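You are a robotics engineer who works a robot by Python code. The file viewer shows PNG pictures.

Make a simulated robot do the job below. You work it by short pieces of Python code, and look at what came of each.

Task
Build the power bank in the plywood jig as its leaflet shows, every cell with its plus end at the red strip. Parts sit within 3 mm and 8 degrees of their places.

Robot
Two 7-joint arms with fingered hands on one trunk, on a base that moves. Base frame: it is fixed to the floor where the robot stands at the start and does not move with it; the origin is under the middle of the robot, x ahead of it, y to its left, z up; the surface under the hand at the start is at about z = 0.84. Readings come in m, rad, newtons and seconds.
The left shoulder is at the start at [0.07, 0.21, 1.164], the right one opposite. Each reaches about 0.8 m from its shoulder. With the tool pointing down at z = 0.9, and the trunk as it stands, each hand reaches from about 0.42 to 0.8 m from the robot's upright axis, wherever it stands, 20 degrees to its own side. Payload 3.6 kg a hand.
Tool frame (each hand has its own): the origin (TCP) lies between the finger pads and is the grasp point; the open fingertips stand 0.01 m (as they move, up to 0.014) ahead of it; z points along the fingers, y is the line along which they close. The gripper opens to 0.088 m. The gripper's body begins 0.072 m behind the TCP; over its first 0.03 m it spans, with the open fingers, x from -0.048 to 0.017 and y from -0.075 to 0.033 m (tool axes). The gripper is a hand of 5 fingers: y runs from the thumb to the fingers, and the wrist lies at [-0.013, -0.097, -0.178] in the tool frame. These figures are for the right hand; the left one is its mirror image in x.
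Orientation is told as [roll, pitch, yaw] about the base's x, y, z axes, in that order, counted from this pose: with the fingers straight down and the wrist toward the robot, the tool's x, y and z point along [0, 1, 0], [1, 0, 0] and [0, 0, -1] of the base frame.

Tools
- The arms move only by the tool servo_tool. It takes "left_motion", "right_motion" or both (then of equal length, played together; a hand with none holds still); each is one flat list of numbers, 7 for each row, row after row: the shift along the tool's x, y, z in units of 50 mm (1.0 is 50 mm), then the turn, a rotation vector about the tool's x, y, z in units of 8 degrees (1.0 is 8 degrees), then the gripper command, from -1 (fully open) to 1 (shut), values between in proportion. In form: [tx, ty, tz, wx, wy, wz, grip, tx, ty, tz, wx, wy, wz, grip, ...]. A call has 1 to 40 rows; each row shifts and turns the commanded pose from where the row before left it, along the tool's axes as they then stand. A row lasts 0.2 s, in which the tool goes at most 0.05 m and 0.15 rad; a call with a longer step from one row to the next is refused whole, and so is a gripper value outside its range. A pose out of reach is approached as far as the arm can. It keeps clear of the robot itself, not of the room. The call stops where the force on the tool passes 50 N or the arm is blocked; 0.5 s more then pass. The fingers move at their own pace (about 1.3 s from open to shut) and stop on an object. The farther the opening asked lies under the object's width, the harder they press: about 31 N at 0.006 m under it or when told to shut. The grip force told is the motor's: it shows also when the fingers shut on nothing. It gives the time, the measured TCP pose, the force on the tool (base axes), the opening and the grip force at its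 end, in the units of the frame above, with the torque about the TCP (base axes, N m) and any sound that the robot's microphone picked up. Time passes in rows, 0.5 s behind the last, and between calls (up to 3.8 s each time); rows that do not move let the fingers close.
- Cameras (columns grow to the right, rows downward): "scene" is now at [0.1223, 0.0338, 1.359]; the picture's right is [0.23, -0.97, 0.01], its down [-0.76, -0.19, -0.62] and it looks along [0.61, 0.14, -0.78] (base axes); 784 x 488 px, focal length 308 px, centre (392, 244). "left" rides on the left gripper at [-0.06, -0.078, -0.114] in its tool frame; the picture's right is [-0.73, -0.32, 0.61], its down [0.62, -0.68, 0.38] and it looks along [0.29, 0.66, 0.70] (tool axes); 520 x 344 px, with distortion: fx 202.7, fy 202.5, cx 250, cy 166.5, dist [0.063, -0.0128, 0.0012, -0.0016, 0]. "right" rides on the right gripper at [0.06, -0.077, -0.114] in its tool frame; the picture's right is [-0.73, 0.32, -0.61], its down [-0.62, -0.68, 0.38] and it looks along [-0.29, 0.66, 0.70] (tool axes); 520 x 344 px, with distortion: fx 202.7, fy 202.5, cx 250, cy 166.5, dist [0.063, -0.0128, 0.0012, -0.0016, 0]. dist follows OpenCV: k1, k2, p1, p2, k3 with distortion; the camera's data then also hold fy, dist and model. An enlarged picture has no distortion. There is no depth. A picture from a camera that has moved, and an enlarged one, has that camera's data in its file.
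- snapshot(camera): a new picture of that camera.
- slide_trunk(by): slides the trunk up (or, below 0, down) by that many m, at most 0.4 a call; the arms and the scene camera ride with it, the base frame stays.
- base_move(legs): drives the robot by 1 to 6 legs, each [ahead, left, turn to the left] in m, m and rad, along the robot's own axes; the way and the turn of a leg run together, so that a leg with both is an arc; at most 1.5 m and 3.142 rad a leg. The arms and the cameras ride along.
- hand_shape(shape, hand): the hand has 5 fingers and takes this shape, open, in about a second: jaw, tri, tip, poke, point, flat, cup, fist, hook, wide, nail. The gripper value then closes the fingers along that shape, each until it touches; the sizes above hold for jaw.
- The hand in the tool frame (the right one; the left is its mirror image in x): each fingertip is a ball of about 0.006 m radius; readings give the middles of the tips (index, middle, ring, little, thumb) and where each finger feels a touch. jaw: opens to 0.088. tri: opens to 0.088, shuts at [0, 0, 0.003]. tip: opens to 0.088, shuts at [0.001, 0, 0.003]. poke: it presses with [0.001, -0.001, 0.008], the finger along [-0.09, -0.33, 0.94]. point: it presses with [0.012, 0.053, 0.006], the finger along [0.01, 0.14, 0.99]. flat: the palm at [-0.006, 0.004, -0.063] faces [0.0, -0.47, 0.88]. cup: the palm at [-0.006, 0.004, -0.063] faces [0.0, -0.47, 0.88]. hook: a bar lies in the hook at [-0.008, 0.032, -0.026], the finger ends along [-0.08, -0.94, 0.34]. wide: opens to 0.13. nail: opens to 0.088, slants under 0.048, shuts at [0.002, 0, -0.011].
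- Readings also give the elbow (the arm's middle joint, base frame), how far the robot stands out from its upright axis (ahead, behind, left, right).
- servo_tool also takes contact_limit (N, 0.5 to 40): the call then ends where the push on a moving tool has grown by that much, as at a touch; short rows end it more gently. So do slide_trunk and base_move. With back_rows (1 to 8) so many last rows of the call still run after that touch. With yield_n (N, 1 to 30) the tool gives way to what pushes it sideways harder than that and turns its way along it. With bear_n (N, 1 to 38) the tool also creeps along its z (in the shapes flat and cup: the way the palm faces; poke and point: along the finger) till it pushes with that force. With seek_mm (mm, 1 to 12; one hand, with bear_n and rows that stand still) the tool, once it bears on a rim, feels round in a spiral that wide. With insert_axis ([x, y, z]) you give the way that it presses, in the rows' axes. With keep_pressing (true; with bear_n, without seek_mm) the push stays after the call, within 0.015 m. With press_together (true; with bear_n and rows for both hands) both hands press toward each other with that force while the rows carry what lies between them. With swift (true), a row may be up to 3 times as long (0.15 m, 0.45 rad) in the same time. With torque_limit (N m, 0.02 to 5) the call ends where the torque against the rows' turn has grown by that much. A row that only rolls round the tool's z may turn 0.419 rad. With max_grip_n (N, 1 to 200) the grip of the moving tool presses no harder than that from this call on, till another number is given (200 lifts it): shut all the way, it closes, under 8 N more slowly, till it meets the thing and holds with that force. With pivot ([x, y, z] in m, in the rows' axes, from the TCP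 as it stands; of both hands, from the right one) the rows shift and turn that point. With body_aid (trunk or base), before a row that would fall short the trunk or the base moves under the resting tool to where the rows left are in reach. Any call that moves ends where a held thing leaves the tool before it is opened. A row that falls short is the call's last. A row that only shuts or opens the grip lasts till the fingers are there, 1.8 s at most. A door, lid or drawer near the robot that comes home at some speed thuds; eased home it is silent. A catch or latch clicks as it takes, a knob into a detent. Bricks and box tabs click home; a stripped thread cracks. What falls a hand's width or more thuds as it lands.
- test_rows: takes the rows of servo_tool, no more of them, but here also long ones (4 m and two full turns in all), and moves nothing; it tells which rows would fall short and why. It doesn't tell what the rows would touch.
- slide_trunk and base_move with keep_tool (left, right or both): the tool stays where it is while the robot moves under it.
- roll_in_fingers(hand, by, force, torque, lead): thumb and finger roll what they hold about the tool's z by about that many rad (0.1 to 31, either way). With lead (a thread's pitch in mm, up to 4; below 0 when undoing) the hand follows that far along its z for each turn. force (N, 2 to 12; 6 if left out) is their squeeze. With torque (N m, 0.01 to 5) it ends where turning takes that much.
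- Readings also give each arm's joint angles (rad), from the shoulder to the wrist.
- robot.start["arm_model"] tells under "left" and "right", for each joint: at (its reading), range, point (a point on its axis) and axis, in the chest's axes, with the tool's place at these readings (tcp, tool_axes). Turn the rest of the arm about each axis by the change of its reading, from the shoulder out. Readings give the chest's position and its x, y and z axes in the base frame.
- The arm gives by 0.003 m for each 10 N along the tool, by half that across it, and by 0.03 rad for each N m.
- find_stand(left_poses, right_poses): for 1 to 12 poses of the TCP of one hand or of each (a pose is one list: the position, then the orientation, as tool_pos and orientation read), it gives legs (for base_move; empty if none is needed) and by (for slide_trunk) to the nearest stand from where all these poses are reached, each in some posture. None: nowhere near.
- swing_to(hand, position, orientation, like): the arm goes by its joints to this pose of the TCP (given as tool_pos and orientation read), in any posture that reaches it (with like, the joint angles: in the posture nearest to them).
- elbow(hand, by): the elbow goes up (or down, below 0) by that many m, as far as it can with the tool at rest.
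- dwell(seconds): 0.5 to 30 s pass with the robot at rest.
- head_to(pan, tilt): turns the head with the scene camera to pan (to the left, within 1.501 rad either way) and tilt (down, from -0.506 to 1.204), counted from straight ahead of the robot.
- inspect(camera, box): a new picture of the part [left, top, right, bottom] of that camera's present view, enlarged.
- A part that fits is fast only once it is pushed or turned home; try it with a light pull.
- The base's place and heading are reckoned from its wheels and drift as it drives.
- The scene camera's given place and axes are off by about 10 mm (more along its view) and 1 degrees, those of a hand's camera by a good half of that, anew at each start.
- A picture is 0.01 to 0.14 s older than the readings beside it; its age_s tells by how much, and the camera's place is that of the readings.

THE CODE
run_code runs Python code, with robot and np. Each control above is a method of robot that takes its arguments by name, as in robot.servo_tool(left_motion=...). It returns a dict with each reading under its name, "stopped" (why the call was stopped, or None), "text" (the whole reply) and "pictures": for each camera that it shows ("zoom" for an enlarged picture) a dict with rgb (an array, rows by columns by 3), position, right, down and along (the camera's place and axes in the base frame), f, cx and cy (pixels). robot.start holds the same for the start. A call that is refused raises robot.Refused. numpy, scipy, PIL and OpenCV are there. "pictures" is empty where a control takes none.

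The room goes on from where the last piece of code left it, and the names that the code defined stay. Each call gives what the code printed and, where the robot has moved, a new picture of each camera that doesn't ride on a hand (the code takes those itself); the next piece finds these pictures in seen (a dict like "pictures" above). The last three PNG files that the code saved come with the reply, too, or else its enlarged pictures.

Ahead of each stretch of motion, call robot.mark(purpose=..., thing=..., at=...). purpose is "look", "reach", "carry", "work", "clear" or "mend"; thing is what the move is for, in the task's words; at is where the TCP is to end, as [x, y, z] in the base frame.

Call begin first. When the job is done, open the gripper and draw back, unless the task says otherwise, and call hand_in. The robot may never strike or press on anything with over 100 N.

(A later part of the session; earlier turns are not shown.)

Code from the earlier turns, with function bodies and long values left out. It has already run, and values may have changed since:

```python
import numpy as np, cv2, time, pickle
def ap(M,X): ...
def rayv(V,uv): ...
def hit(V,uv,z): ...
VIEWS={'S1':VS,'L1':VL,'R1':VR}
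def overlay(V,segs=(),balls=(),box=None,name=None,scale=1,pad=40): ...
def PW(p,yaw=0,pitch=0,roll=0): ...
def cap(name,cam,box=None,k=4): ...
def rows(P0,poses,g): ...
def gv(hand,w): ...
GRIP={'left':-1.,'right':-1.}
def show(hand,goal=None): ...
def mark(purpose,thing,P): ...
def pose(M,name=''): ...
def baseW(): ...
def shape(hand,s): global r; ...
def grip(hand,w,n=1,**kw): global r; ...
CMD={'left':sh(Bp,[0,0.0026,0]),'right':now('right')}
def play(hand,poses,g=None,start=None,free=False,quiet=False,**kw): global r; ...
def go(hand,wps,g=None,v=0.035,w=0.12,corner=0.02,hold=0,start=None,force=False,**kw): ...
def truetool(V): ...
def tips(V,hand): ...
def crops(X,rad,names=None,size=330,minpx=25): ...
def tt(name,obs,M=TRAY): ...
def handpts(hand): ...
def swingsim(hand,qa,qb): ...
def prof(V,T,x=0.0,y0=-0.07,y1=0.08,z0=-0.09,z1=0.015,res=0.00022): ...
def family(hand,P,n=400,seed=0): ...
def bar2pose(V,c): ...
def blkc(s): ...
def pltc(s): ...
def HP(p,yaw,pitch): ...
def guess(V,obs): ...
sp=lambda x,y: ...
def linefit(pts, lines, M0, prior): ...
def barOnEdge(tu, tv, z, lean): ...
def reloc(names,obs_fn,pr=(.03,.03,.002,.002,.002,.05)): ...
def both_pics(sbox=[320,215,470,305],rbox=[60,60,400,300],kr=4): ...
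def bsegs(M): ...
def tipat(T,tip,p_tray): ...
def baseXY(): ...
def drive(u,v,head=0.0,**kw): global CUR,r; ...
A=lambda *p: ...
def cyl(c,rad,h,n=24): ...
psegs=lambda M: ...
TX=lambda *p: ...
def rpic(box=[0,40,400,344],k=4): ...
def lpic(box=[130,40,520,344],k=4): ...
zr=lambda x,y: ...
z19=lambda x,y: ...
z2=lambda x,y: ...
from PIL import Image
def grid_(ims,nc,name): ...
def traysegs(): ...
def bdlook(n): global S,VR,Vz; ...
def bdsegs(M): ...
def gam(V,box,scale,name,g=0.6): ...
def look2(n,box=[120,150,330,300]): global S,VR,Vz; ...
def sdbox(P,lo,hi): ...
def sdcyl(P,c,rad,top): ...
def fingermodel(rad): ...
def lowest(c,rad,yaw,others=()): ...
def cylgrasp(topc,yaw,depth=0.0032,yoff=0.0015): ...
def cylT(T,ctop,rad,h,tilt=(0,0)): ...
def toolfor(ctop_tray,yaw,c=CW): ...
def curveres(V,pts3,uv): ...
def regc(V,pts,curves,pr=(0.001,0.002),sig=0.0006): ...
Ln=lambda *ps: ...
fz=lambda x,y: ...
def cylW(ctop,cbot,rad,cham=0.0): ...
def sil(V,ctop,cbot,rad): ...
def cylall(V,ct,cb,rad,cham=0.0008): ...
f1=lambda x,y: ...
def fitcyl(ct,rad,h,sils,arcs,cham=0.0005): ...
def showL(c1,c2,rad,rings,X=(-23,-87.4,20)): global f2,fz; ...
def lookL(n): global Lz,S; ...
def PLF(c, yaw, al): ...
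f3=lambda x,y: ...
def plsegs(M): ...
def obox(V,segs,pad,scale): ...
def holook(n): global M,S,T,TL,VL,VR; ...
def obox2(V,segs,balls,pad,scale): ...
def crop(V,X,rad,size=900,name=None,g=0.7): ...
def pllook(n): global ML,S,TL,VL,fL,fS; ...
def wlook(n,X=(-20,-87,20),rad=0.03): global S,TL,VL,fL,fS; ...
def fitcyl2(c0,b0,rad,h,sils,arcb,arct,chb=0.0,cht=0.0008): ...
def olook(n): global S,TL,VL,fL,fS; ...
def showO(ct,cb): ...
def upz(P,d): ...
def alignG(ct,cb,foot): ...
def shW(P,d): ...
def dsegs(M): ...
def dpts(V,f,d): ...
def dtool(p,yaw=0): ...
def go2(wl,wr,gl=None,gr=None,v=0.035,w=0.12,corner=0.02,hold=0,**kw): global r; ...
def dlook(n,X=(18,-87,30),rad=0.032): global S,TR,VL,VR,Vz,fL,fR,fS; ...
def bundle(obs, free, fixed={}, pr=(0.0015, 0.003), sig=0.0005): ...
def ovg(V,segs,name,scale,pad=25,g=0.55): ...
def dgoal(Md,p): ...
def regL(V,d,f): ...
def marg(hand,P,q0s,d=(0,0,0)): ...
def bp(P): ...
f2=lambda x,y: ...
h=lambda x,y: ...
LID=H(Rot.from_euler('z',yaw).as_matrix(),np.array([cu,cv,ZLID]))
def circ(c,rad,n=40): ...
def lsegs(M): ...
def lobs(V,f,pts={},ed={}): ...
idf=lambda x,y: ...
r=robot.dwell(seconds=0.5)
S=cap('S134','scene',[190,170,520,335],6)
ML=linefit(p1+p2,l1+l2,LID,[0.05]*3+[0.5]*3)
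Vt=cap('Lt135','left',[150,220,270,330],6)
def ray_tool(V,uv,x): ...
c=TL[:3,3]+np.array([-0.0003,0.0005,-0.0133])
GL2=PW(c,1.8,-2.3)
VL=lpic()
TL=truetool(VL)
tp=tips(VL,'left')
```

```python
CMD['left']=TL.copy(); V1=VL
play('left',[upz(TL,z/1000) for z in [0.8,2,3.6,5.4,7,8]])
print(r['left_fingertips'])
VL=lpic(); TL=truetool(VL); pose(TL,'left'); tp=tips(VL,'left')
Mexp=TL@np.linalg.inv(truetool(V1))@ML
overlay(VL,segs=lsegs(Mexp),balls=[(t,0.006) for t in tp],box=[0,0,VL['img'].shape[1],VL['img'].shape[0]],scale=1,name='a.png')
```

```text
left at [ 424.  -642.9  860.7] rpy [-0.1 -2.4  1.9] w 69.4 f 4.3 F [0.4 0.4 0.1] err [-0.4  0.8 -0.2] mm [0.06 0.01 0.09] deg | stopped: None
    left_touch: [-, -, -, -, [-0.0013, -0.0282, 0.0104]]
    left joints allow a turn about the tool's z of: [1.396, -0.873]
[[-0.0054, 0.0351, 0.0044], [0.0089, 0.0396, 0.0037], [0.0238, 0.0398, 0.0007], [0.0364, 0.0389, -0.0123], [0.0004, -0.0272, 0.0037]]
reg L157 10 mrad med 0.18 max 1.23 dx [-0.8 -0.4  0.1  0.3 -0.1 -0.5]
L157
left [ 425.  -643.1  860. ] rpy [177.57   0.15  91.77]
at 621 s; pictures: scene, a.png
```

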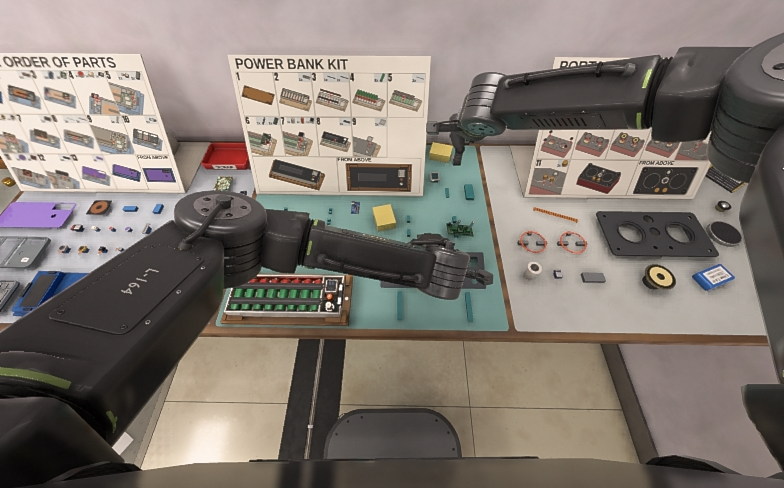

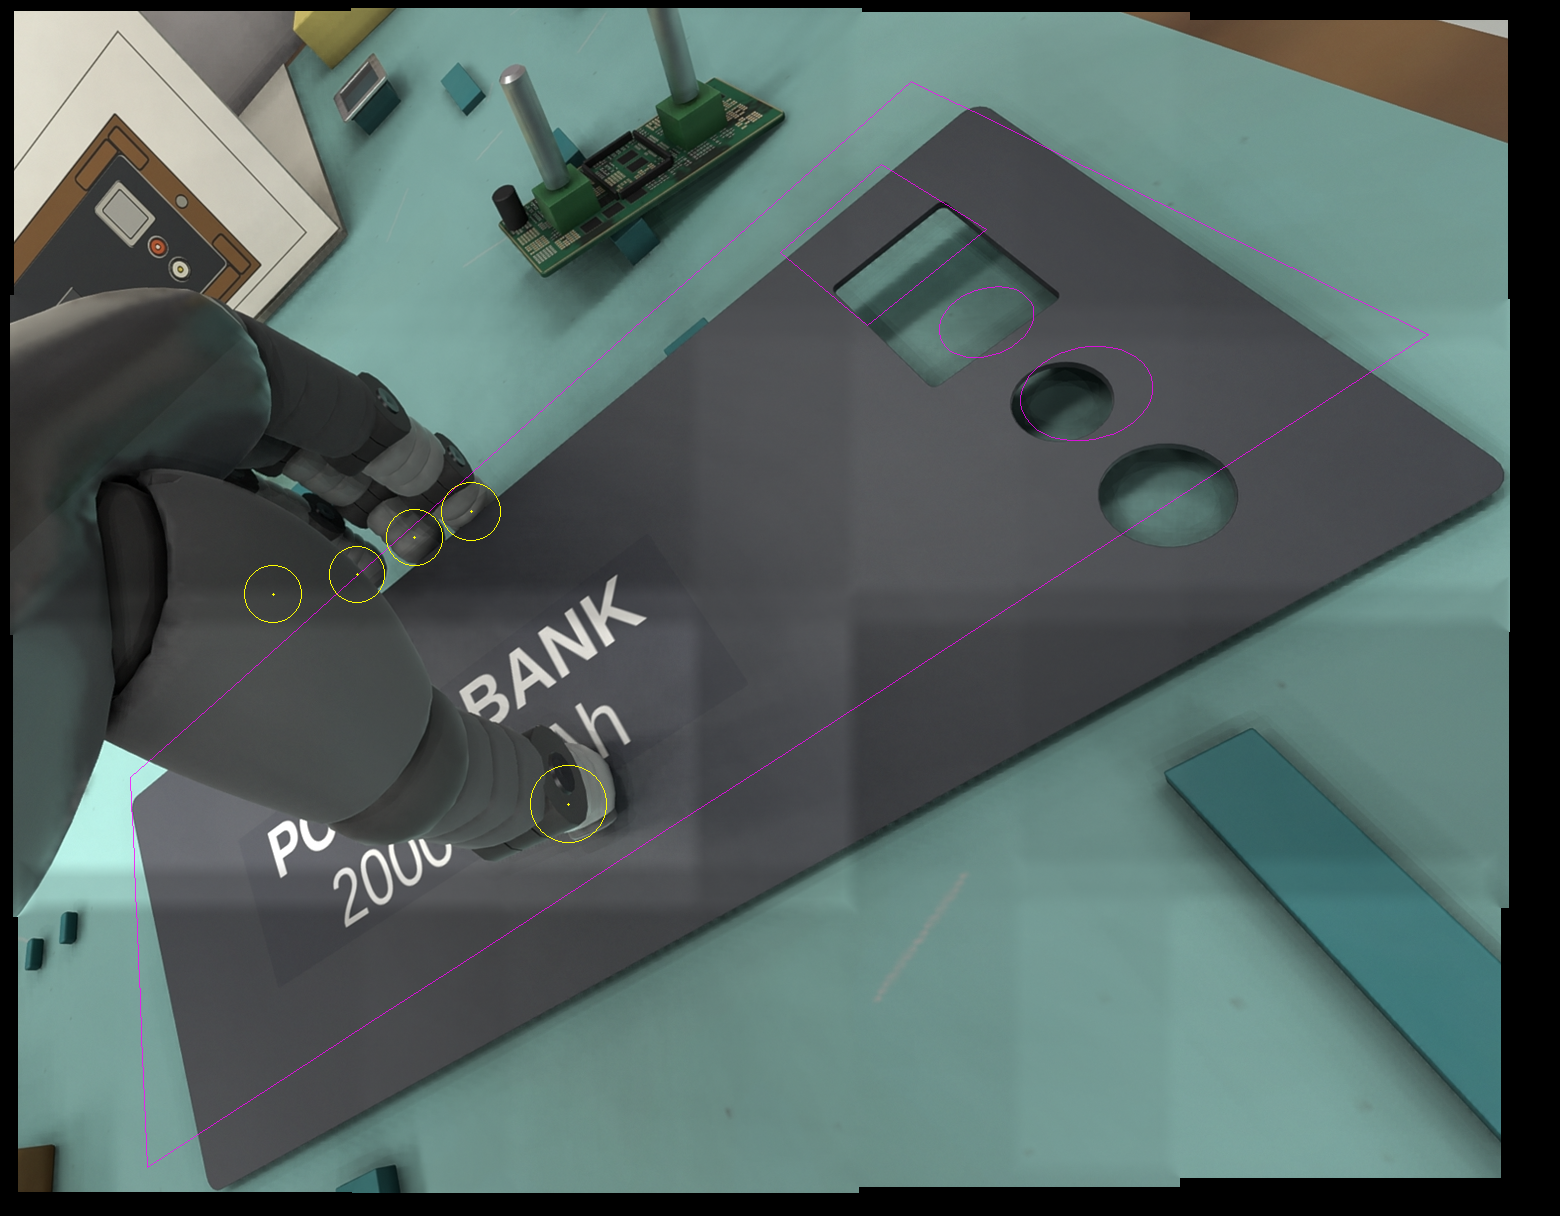

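```python
p1,l1=lobs(VL,idf,dict(sq_fr=(943,200),sq_nr=(1061,294),sq_nl=(934,389),sq_fl=(832,289),h1=(1062,402),h2=(1168,495)),dict(far=[(600,411),(145,788),(940,133)],near=[(260,1168),(1400,547)],right=[(1100,182),(1460,438)],left=[(150,900),(203,1150)]))
ML=linefit(p1,l1,LID,[0.05]*3+[0.5]*3); pose(ML,'lid')
print('corners',np.round(ap(ML,np.array([[39.85,110.75,0],[39.85,-110.75,0],[-39.85,-110.75,0],[-39.85,110.75,0]])/1000)*1000,1).tolist())
print('tips in lid',np.round(ap(np.linalg.inv(ML),tp)*1000,1).tolist())
for z in (0.846,0.849): print('stand far end',np.round(hit(VL,idf(665,350),z)*1000,1),np.round(hit(VL,idf(704,318),z)*1000,1))
cs=crops(np.array([0.428,-0.169,0.87]),0.05,size=400,minpx=110); print(len(cs)); grid_(cs[:12],4,'a.png')
```

```text
fit rms 1.36 max 4.00
lid [ 415.7 -646.7  852.1] rpy [  0.04 -13.53   0.05]
corners [[454.3, -535.9, 861.5], [454.6, -757.4, 861.4], [377.1, -757.5, 842.7], [376.8, -536.0, 842.9]]
tips in lid [[44.6, -0.8, -5.6], [48.7, 13.6, -5.7], [49.1, 28.5, -2.7], [50.3, 41.1, 10.2], [-16.5, 3.1, 7.1]]
stand far end [ 471.8 -696.9  846. ] [ 471.7 -706.7  846. ]
stand far end [ 468.7 -697.   849. ] [ 468.6 -706.6  849. ]
78
at 621 s; pictures: a.png
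```

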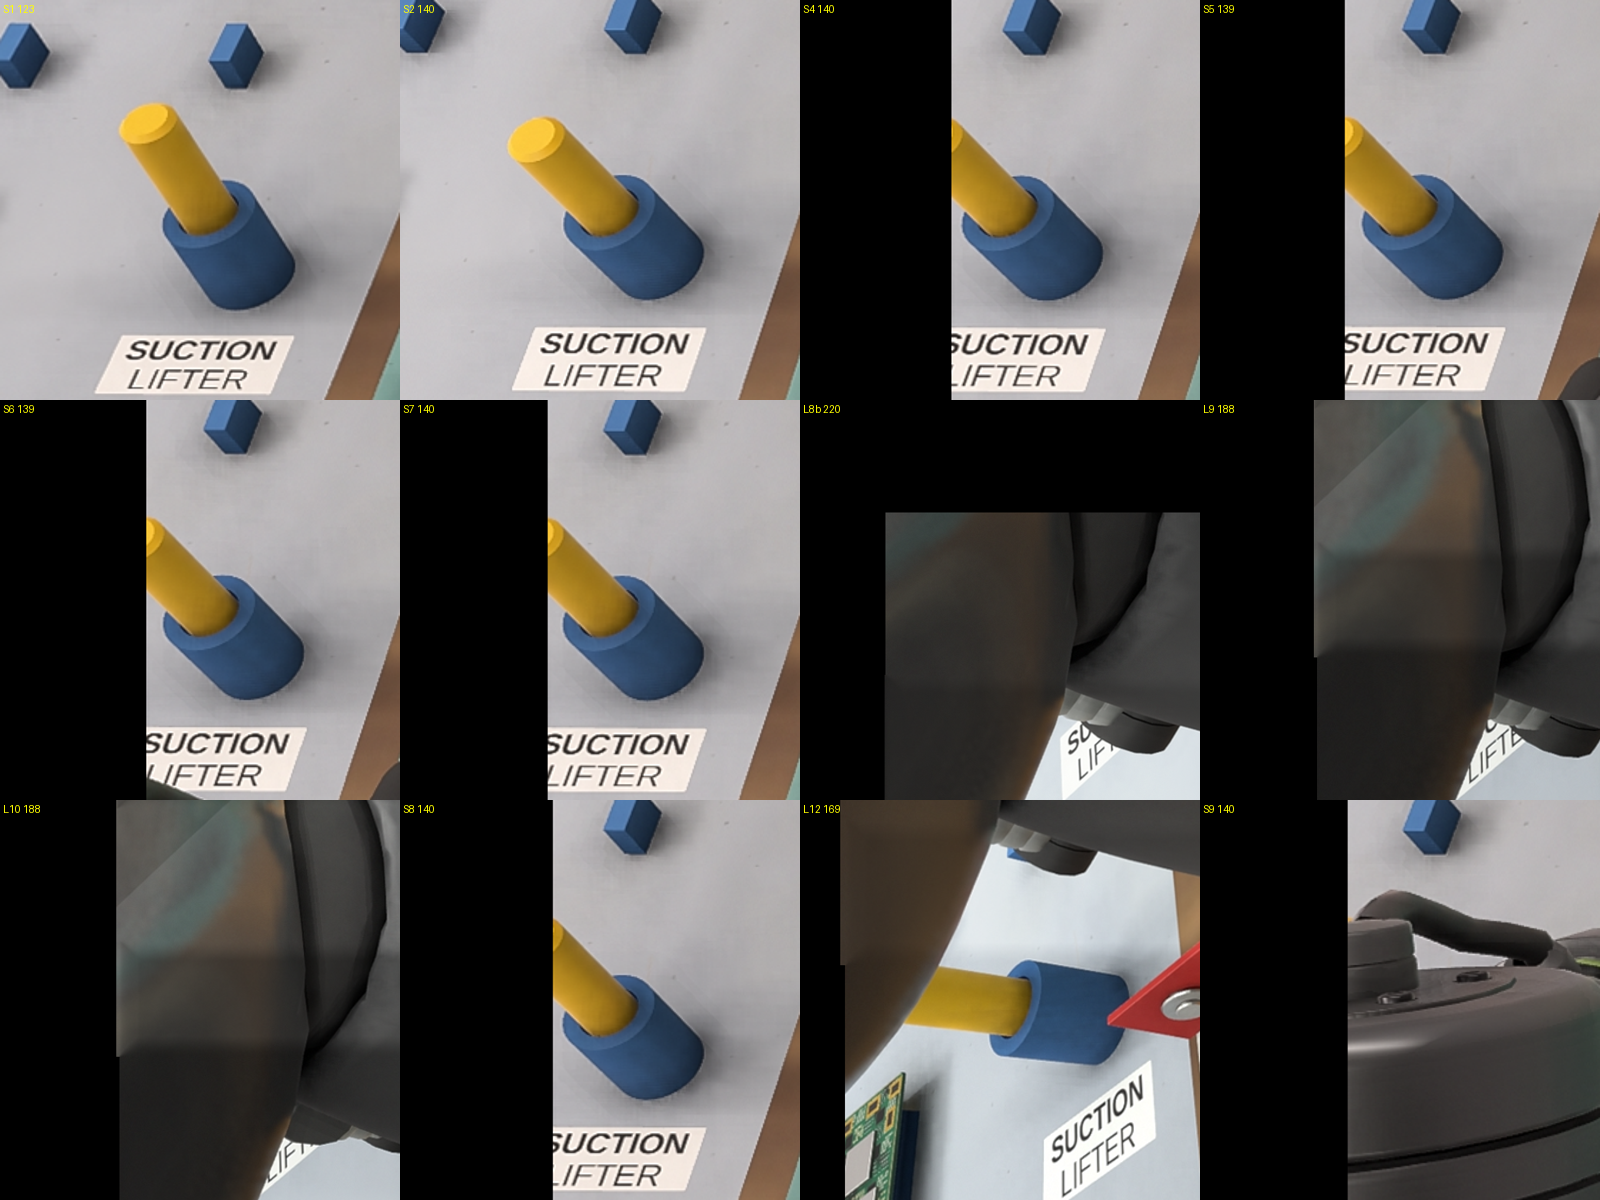

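```python
CMD['left']=TL.copy(); g0=GRIP['left']
ps=[shW(TL,d) for d in [(2,0,0.3),(5,0,1),(8.5,0,1.8),(12,0,2.6),(13,0,3),(13,0,3),(13,0,3)]]
mark('mend','lid',ps[-1])
gl=[g0]*6+[gv('left',0.098)]
r=robot.servo_tool(left_motion=rows(TL,ps,gl),right_motion=[0,0,0,0,0,0,float(gv('right',0.077))]*7); GRIP['left']=gl[-1]; GRIP['right']=gv('right',0.077); CMD['left']=ps[-1]; show('left',ps[-1]); show('right')
print(r['left_fingertips'],r['right_fingertips'])
VL=lpic(); TL=truetool(VL); pose(TL,'left'); tp=tips(VL,'left')
Image.fromarray(np.clip((VL['img']/255.)**0.7*255,0,255).astype(np.uint8)).save('a.png')
VRn=cap('Rn136','right',[150,100,370,344],4); Image.fromarray(np.clip((VRn['img']/255.)**0.6*255,0,255).astype(np.uint8)).save('b.png')
```

```text
left at [ 423.8 -642.6  860.4] rpy [-0.1 -2.5  1.7] w 76.5 f 0.0 F [ 0.1 -0.9 -0.9] err [-14.2   0.5  -2.7] mm [ 0.09 -0.07 -0.03] deg | stopped: stopped in row 2 (left hand): the held thing left the tool; the commanded pose is now the measured one
    left joints allow a turn about the tool's z of: [1.396, -0.873]
    right joints allow a turn about the tool's z of: [1.396, -0.349]
    stopped in row 2 (left hand): the held thing left the tool; the commanded pose is now the measured one
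right at [ 624.  -685.8  984. ] rpy [0.5 0.1 0.1] w 73.8 f 0.0 F [ 0.   0.7 -0.1] | stopped: stopped in row 2 (left hand): the held thing left the tool; the commanded pose is now the measured one
    left joints allow a turn about the tool's z of: [1.396, -0.873]
    right joints allow a turn about the tool's z of: [1.396, -0.349]
    stopped in row 2 (left hand): the held thing left the tool; the commanded pose is now the measured one
[[-0.0046, 0.0449, 0.0028], [0.009, 0.0443, 0.0034], [0.0222, 0.0452, 0.0003], [0.0359, 0.0439, -0.0141], [0.0, -0.045, 0.0027]] [[-0.0002, 0.0439, 0.0028], [-0.0073, -0.0026, -0.0401], [-0.0213, -0.0057, -0.047], [-0.0297, -0.0076, -0.052], [0.0007, -0.044, 0.0021]]
reg L158 10 mrad med 0.20 max 1.50 dx [-0.6 -0.2  0.6 -0.   0.5  0. ]
L158
left [ 424.9 -642.8  859.3] rpy [177.53   0.14  91.74]
at 621 s; pictures: scene, a.png, b.png
```

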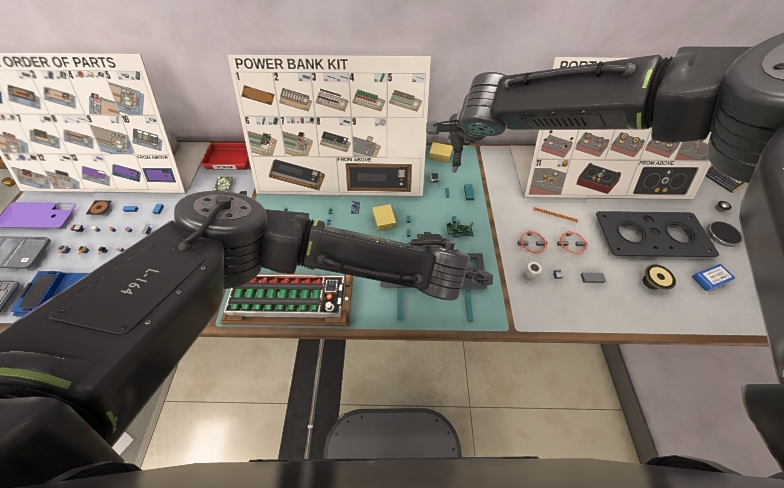

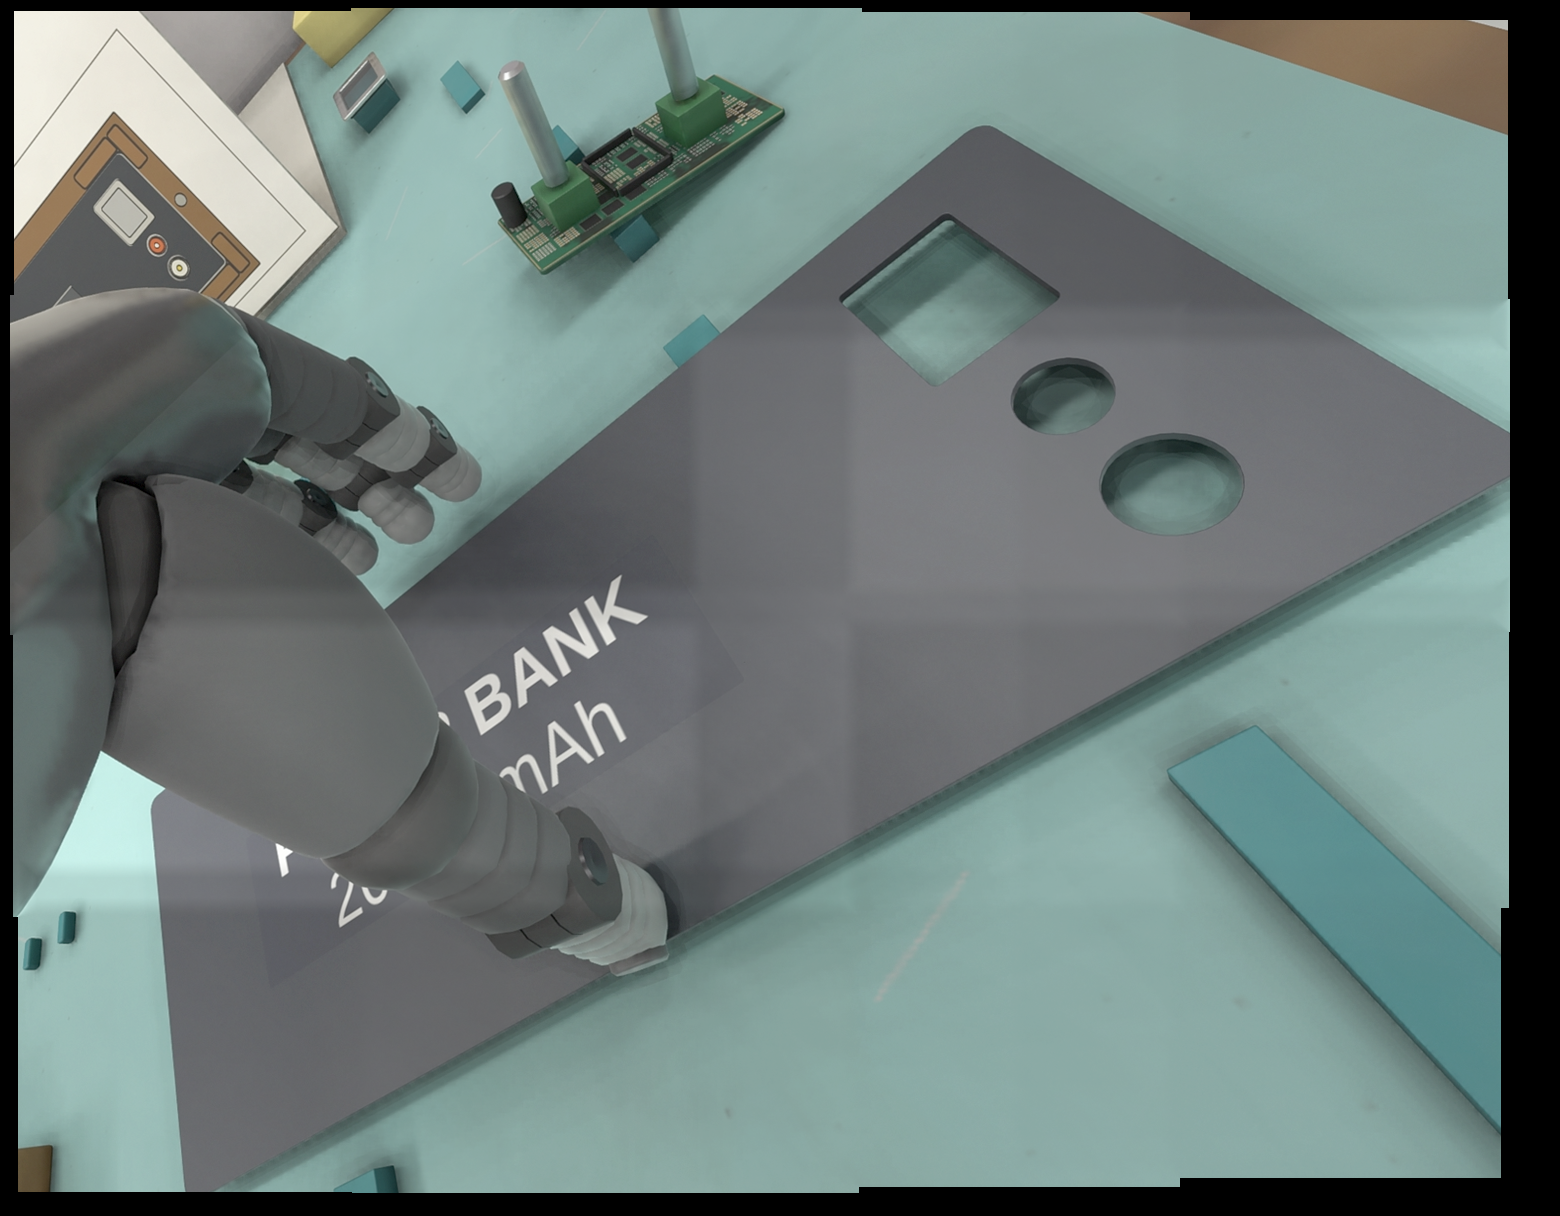

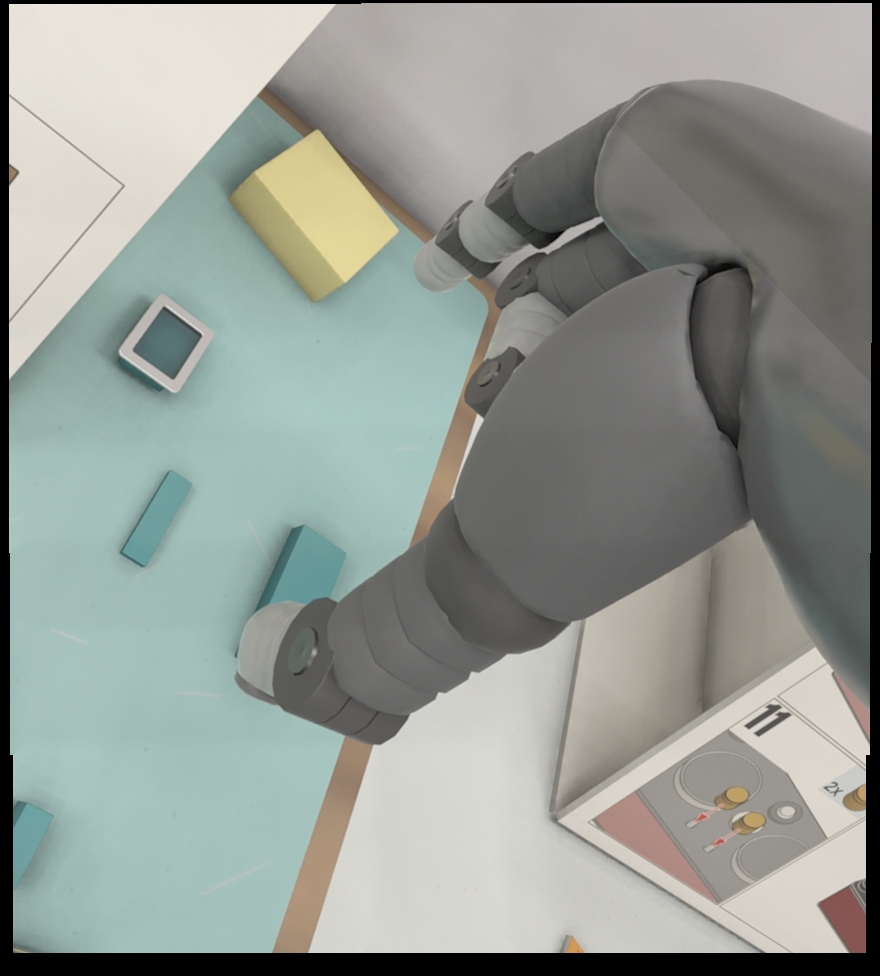

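```python
GRIP['left']=g0; CMD['left']=TL.copy()
def slant(V,uv,tip,sgn,xs,L):
    for x in xs:
        p=ray_tool(V,uv,sgn*x); d=np.array(tip)*1000-p; print('  x',x,'joint',np.round(p,1),'len %.1f'%np.hypot(d[1],d[2]),'outward slant %.0f'%np.degrees(np.arctan2(np.sign(tip[1])*d[1],d[2])))
print('left wide thumb'); slant(VL,(592,858),r['left_fingertips'][4],-1,(0.008,0.009,0.010),18)
print('left wide index'); slant(VL,(437,425),r['left_fingertips'][0],-1,(0.011,0.012,0.013),12)
print('right nail thumb'); slant(VRn,(303,650),r['right_fingertips'][4],1,(0.008,0.009,0.010,0.011),18)
print('right nail index'); slant(VRn,(452,228),r['right_fingertips'][0],1,(0.006,0.007,0.008),12)
p1,l1=lobs(VL,idf,dict(sq_fr=(947,211),sq_nr=(1062,294),sq_nl=(935,388),sq_fl=(838,298),h1=(1063,396),h2=(1172,484)),dict(far=[(600,433),(160,794),(950,146)],near=[(260,1173),(1400,539)],right=[(1100,187),(1480,417)],left=[(160,900),(183,1150)]))
ML=linefit(p1,l1,LID,[0.05]*3+[0.5]*3); pose(ML,'lid')
print('corners',np.round(ap(ML,np.array([[39.85,110.75,0],[39.85,-110.75,0],[-39.85,-110.75,0],[-39.85,110.75,0]])/1000)*1000,1).tolist())
print('tips in lid',np.round(ap(np.linalg.inv(ML),tp)*1000,1).tolist())
```

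```text
left wide thumb
  x 0.008 joint [ -8.  -41.7 -13.2] len 16.3 outward slant 12
  x 0.009 joint [ -9.  -42.3 -15.2] len 18.1 outward slant 8
  x 0.01 joint [-10.  -43.  -17.3] len 20.1 outward slant 6
left wide index
  x 0.011 joint [-11.   51.1  -5.3] len 10.2 outward slant -37
  x 0.012 joint [-12.   48.3  -7.7] len 11.0 outward slant -18
  x 0.013 joint [-13.   45.6 -10. ] len 12.8 outward slant -3
right nail thumb
  x 0.008 joint [  8.  -46.8 -19.3] len 21.6 outward slant -7
  x 0.009 joint [  9.  -47.4 -21.1] len 23.5 outward slant -8
  x 0.01 joint [ 10. -48. -23.] len 25.4 outward slant -9
  x 0.011 joint [ 11.  -48.6 -24.9] len 27.4 outward slant -10
right nail index
  x 0.006 joint [ 6.  43.4 -8.8] len 11.6 outward slant 3
  x 0.007 joint [  7.   41.1 -10.8] len 13.8 outward slant 12
  x 0.008 joint [  8.   38.8 -12.7] len 16.4 outward slant 18
fit rms 1.36 max 3.58
lid [ 415.2 -646.7  851.7] rpy [ 0.   -5.84  0.38]
corners [[454.2, -535.7, 855.7], [455.6, -757.1, 855.7], [376.3, -757.7, 847.6], [374.9, -536.2, 847.6]]
tips in lid [[55.1, 0.3, 1.2], [54.2, 13.9, 0.6], [54.9, 27.1, 3.7], [54.2, 40.8, 18.1], [-34.7, 2.7, 6.6]]
at 621 s; pictures: none, as the robot has not moved
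```

```python
P1=PW(np.array([0.4155,-0.6437,0.8675]),0.4,-0.5)
mark('mend','lid',P1)
go('left',[upz(TL,0.006),P1],v=0.006,w=0.03,corner=0.004)
shape('left','jaw')
VL=lpic(); TL=truetool(VL); pose(TL,'left'); tp=tips(VL,'left')
Image.fromarray(np.clip((VL['img']/255.)**0.7*255,0,255).astype(np.uint8)).save('a.png')
```

```text
left at [ 415.9 -644.7  867.2] rpy [-0.1 -0.7  0.7] w 76.5 f 0.0 F [-0.5 -0.2  0.6] err [ 0.4 -1.  -0.3] mm [-0.11 -0.23  0.32] deg | stopped: None
    left joints allow a turn about the tool's z of: [1.396, -0.873]
jaw 0.0856 [[-0.0053, 0.0492, 0.0018], [0.0094, 0.05, 0.0024], [0.0227, 0.0505, -0.0004], [0.0364, 0.045, -0.0154], [0.0004, -0.0497, 0.0012]]
reg L159 10 mrad med 0.16 max 0.83 dx [-1.   0.1  1.2  0.1  0.   0.6]
L159
left [ 415.9 -643.4  867.1] rpy [179.42   0.07  90.7 ]
at 624 s; pictures: scene, a.png
```

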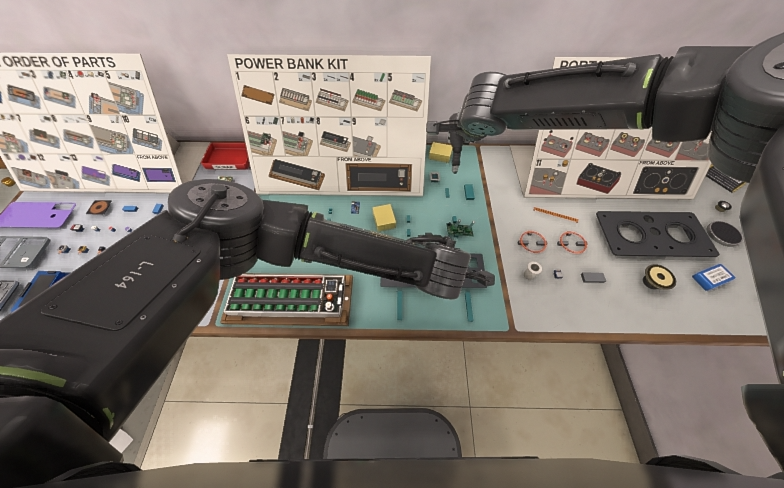

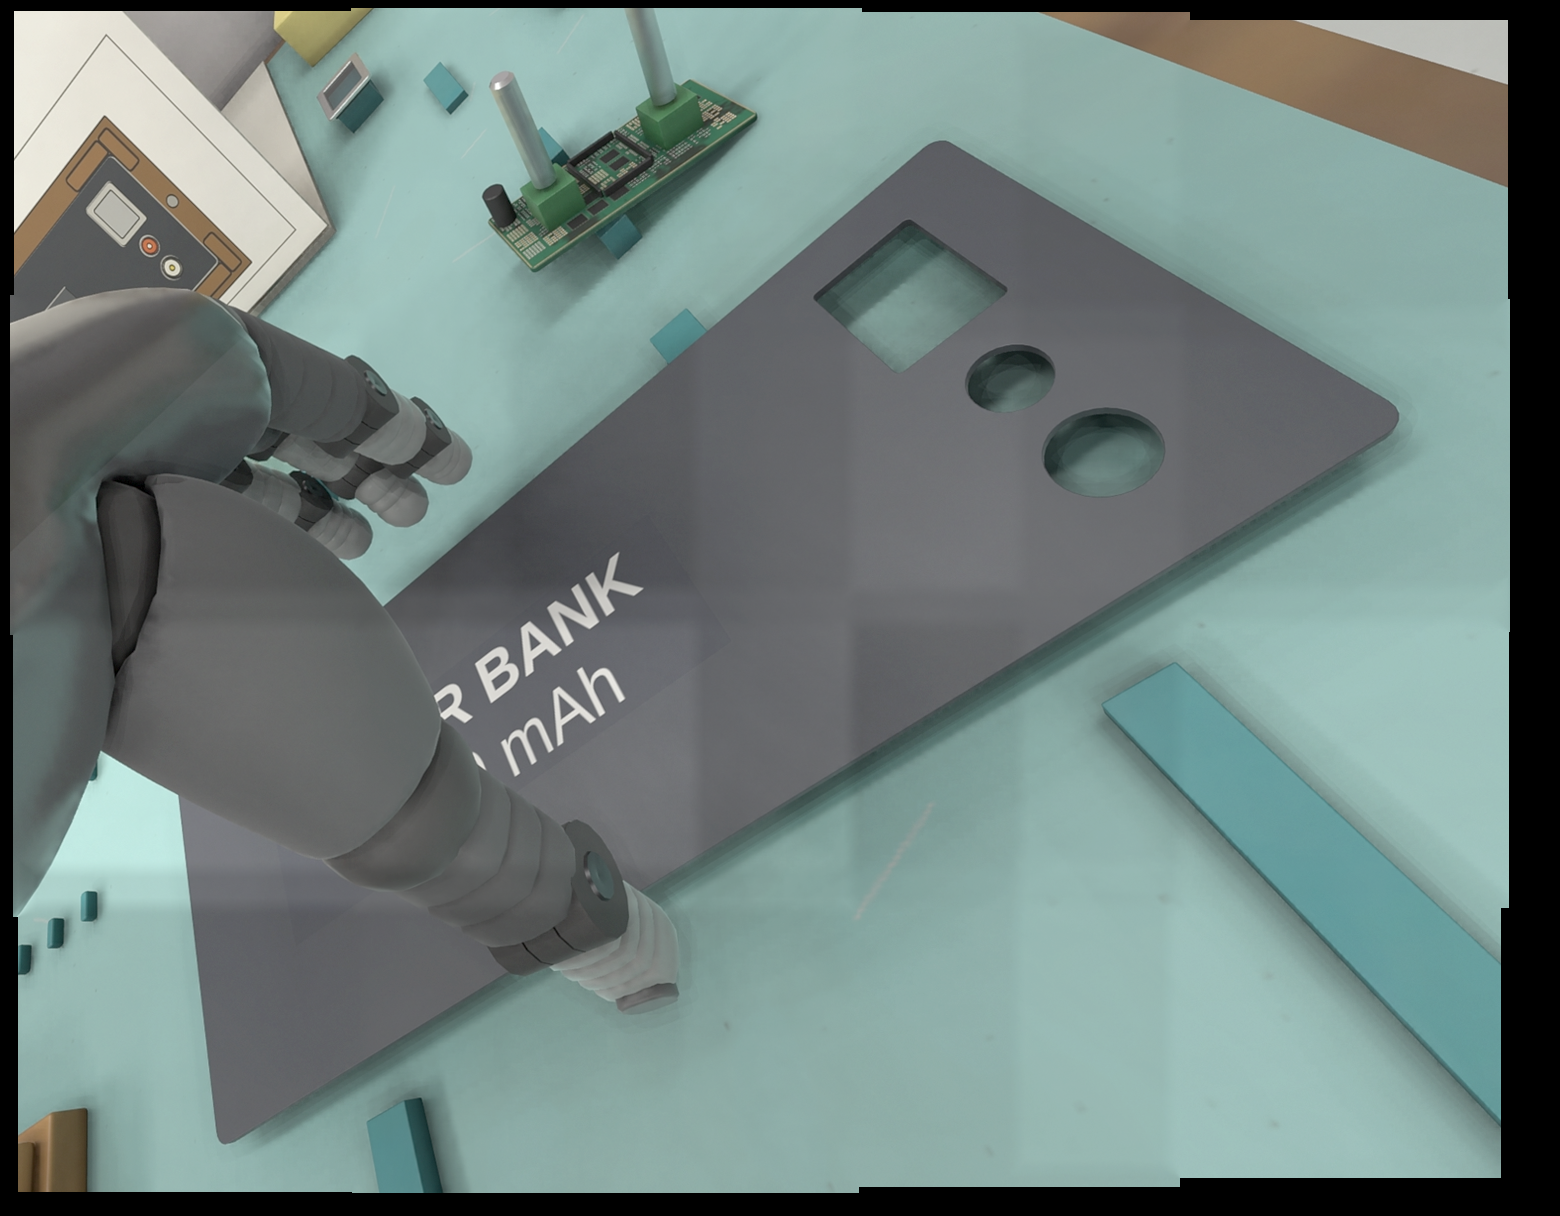

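```python
print(r['right_width'],r['right_fingertips'])
VRn=cap('Rn137','right',[170,130,300,300],6)
TRn=truetool(VRn); tpr=tips(VRn,'right')
V2=dict(VRn); V2['img']=np.clip((VRn['img']/255.)**0.6*255,0,255).astype(np.uint8)
overlay(V2,balls=[(t,0.006) for t in tpr[[0,4]]],box=[0,0,VRn['img'].shape[1],VRn['img'].shape[0]],scale=1.2,name='a.png')
Sr=cap('Sr137','scene',[420,100,500,180],6); Image.fromarray(np.clip((Sr['img']/255.)**0.6*255,0,255).astype(np.uint8)).resize((Sr['img'].shape[1]*2,Sr['img'].shape[0]*2),Image.BICUBIC).save('b.png')
p1,l1=lobs(VL,idf,dict(sq_fr=(908,217),sq_nr=(1009,289),sq_nl=(899,375),sq_fl=(812,297),h1=(1010,379),h2=(1103,452)),dict(far=[(600,421),(420,576),(910,159)],near=[(260,1128),(1350,456)],right=[(1000,168),(1360,382)],left=[(184,850),(214,1110)]))
ML=linefit(p1,l1,LID,[0.05]*3+[0.5]*3); pose(ML,'lid')
print('corners',np.round(ap(ML,np.array([[39.85,110.75,0],[39.85,-110.75,0],[-39.85,-110.75,0],[-39.85,110.75,0]])/1000)*1000,1).tolist())
print('tips in lid',np.round(ap(np.linalg.inv(ML),tp)*1000,1).tolist())
```

```text
0.0768 [[-0.0002, 0.0439, 0.0028], [-0.0073, -0.0026, -0.0401], [-0.0213, -0.0057, -0.047], [-0.0297, -0.0076, -0.052], [0.0002, -0.0446, 0.0022]]
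fit rms 1.07 max 3.93
lid [ 415.6 -646.7  851.8] rpy [-0.06 -2.5   0.31]
corners [[454.8, -535.8, 853.4], [456.0, -757.3, 853.6], [376.4, -757.7, 850.2], [375.2, -536.2, 849.9]]
tips in lid [[50.1, -1.6, 11.9], [50.8, 13.1, 11.2], [51.3, 26.4, 14.0], [46.2, 40.0, 29.2], [-48.7, 3.4, 15.8]]
at 624 s; pictures: a.png, b.png
```

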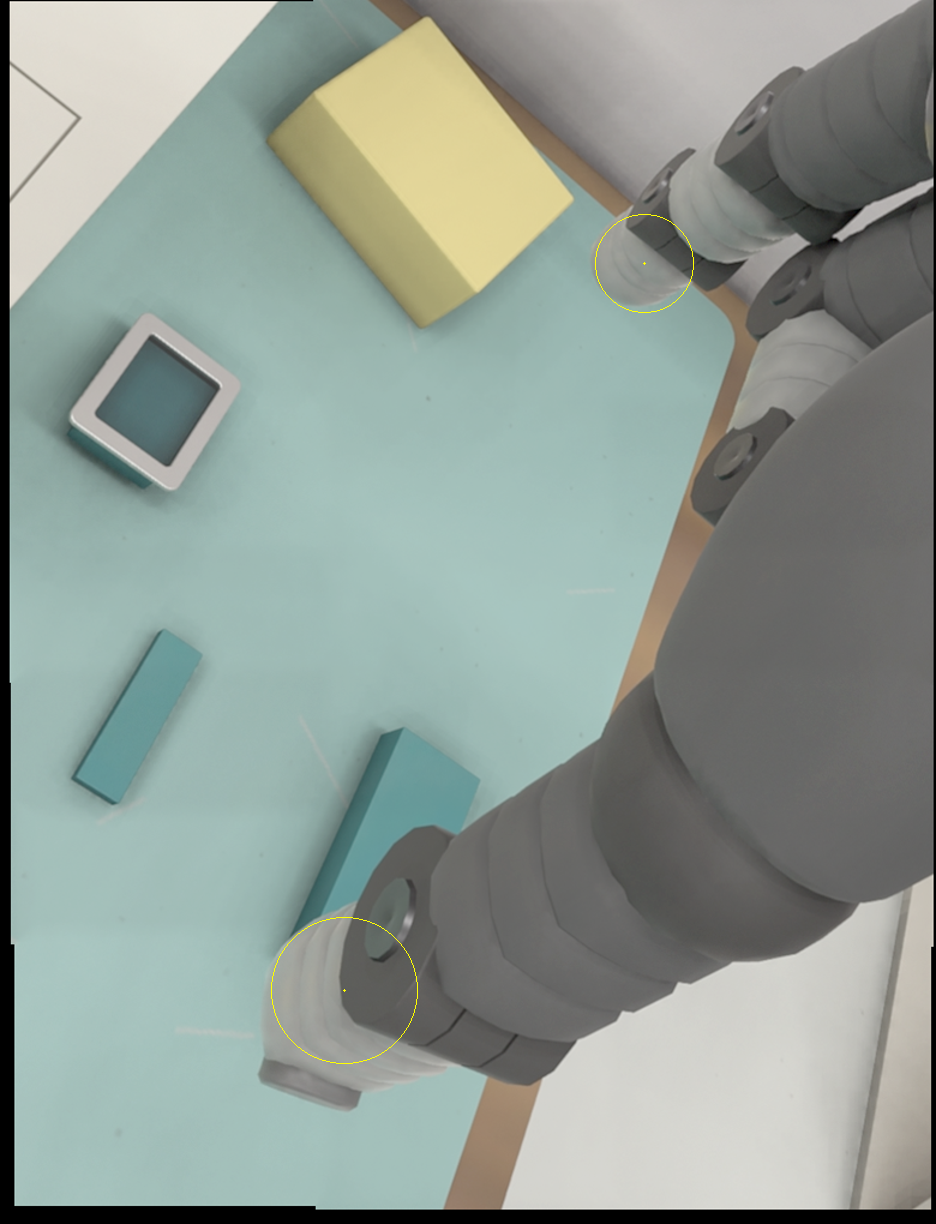

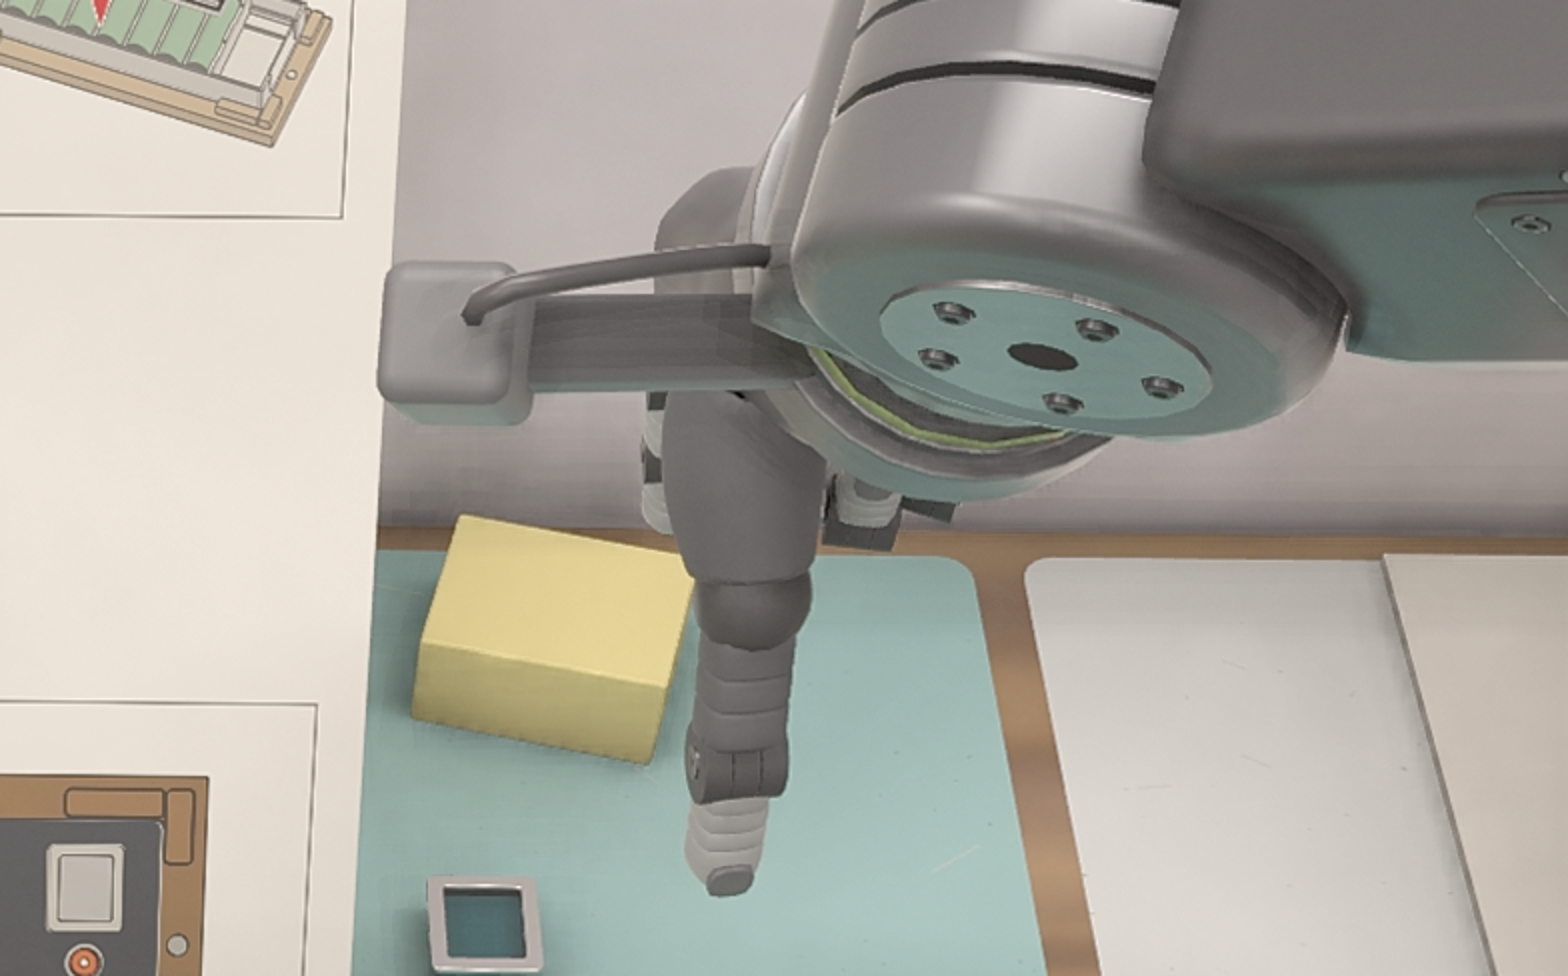

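```python
print('roll +30 tool z',np.round(PW((0,0,0),0,0,30)[:3,2],2), 'chest z',baseW()[2,3])
ql=np.array(r['left_joint angles']); qr=np.array(r['right_joint angles'])
QL3=[ql,[1.5,0.8,-1.9,2.0,0.9,-0.9,1.2],[0.5,0.9,-0.9,2.2,0.3,-1.0,0.9]]; QR3=[qr,[1.5,0.8,-1.9,2.0,0.9,-0.9,1.2],[1.6,0.1,-2.1,1.8,0.6,-1.0,1.9]]
s=-np.sign(PW((0,0,0),0,0,30)[1,2])
for ro in (20,30,40):
  for dz in (0,-0.04,0.04):
    L=[marg('left',PW((p[0],p[1]+0.114,p[2]),0,0,s*ro),QL3,(0,0,dz)) for p in [(0.441,-0.647,0.85),(0.441,-0.647,0.895),(0.395,-0.5,0.895),(0.3485,-0.352,0.895),(0.3485,-0.352,0.878)]]
    R_=[marg('right',PW((p[0],p[1]-0.114,p[2]),0,0,-s*ro),QR3,(0,0,dz)) for p in [(0.441,-0.647,0.85),(0.441,-0.647,0.895),(0.395,-0.5,0.895),(0.3485,-0.352,0.895),(0.3485,-0.352,0.878)]]
    print(ro,dz,'L',[round(float(x[1]),2) for x in L],'R',[round(float(x[1]),2) for x in R_])
    if ro==30 and dz==0: print(np.round([x[0] for x in L],2)); print(np.round([x[0] for x in R_],2))
```

```text
roll +30 tool z [ 0.    0.5  -0.87] chest z 1.267779915556611
20 0 L [0.52, 0.45, 0.35, 0.45, 0.49] R [0.57, 0.45, 0.31, 0.11, 0.11]
20 -0.04 L [0.45, 0.39, 0.26, 0.36, 0.39] R [0.46, 0.36, 0.26, 0.13, 0.12]
20 0.04 L [0.59, 0.51, 0.46, 0.55, 0.6] R [0.69, 0.55, 0.37, 0.11, 0.13]
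30 0 L [0.67, 0.54, 0.41, 0.48, 0.6] R [0.63, 0.5, 0.36, 0.15, 0.18]
[[ 0.88  0.71 -1.62  1.85  0.15 -0.7   1.87]
 [ 0.99  0.75 -1.64  1.97  0.25 -0.78  1.85]
 [ 0.2   1.12 -0.8   2.1   0.58 -0.58  1.18]
 [ 1.12  1.57 -1.94  1.96 -0.61  0.05  2.52]
 [ 0.81  1.53 -1.67  1.92  0.11  0.05  1.78]]
[[ 1.1   1.1  -1.9   1.89  0.03 -0.37  2.05]
 [ 1.03  1.19 -1.69  2.01  0.37 -0.44  1.7 ]
 [ 0.92  0.83 -1.66  2.15  0.12 -0.92  1.95]
 [ 1.06  0.3  -1.89  2.01  0.1  -1.26  2.26]
 [ 0.99  0.31 -1.85  1.97  0.05 -1.23  2.21]]
30 -0.04 L [0.55, 0.45, 0.31, 0.46, 0.5] R [0.52, 0.41, 0.26, 0.12, 0.13]
30 0.04 L [0.79, 0.65, 0.52, 0.66, 0.71] R [0.75, 0.61, 0.48, 0.24, 0.28]
40 0 L [0.71, 0.58, 0.49, 0.67, 0.72] R [0.71, 0.58, 0.4, 0.34, 0.38]
40 -0.04 L [0.59, 0.48, 0.38, 0.57, 0.61] R [0.59, 0.48, 0.29, 0.24, 0.28]
40 0.04 L [0.85, 0.7, 0.61, 0.79, 0.84] R [0.85, 0.69, 0.52, 0.44, 0.48]
at 624 s; pictures: none, as the robot has not moved
```

```python
CMD['left']=TL.copy()
Pa=shW(TL,(-0.5,-0.5,-17)); Pb=shW(Pa,(28,0,0))
mark('mend','lid',Pb)
go('left',[Pa,Pb],v=0.005,corner=0.002,contact_limit=5)
VL=lpic(); TL=truetool(VL); pose(TL,'left'); tp=tips(VL,'left')
overlay(VL,segs=lsegs(LID),balls=[(t,0.006) for t in tp],box=[0,0,VL['img'].shape[1],VL['img'].shape[0]],scale=1,name='a.png')
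Sx=cap('S138','scene',[480,215,640,310],6); Sx['dx']=S['dx'].copy(); Image.fromarray(Sx['img']).save('b.png')
```

```text
left at [ 443.2 -645.1  851.7] rpy [-0.1 -0.6  0.7] w 85.6 f 0.1 F [-0.7 -0.3  0.3] err [-0.1 -1.2  1.6] mm [-0.05 -0.03 -0.05] deg | stopped: None
    left_touch: [-, -, -, -, [-0.0004, -0.0438, -0.0013]]
    left joints allow a turn about the tool's z of: [1.222, -0.873]
reg L160 8 mrad med 0.19 max 4.21 dx [ 0.7 -0.6  1.4 -1.5  0.9 -0.5]
L160
left [ 442.7 -645.4  850.9] rpy [179.5    0.14  90.74]
at 626 s; pictures: scene, a.png, b.png
```

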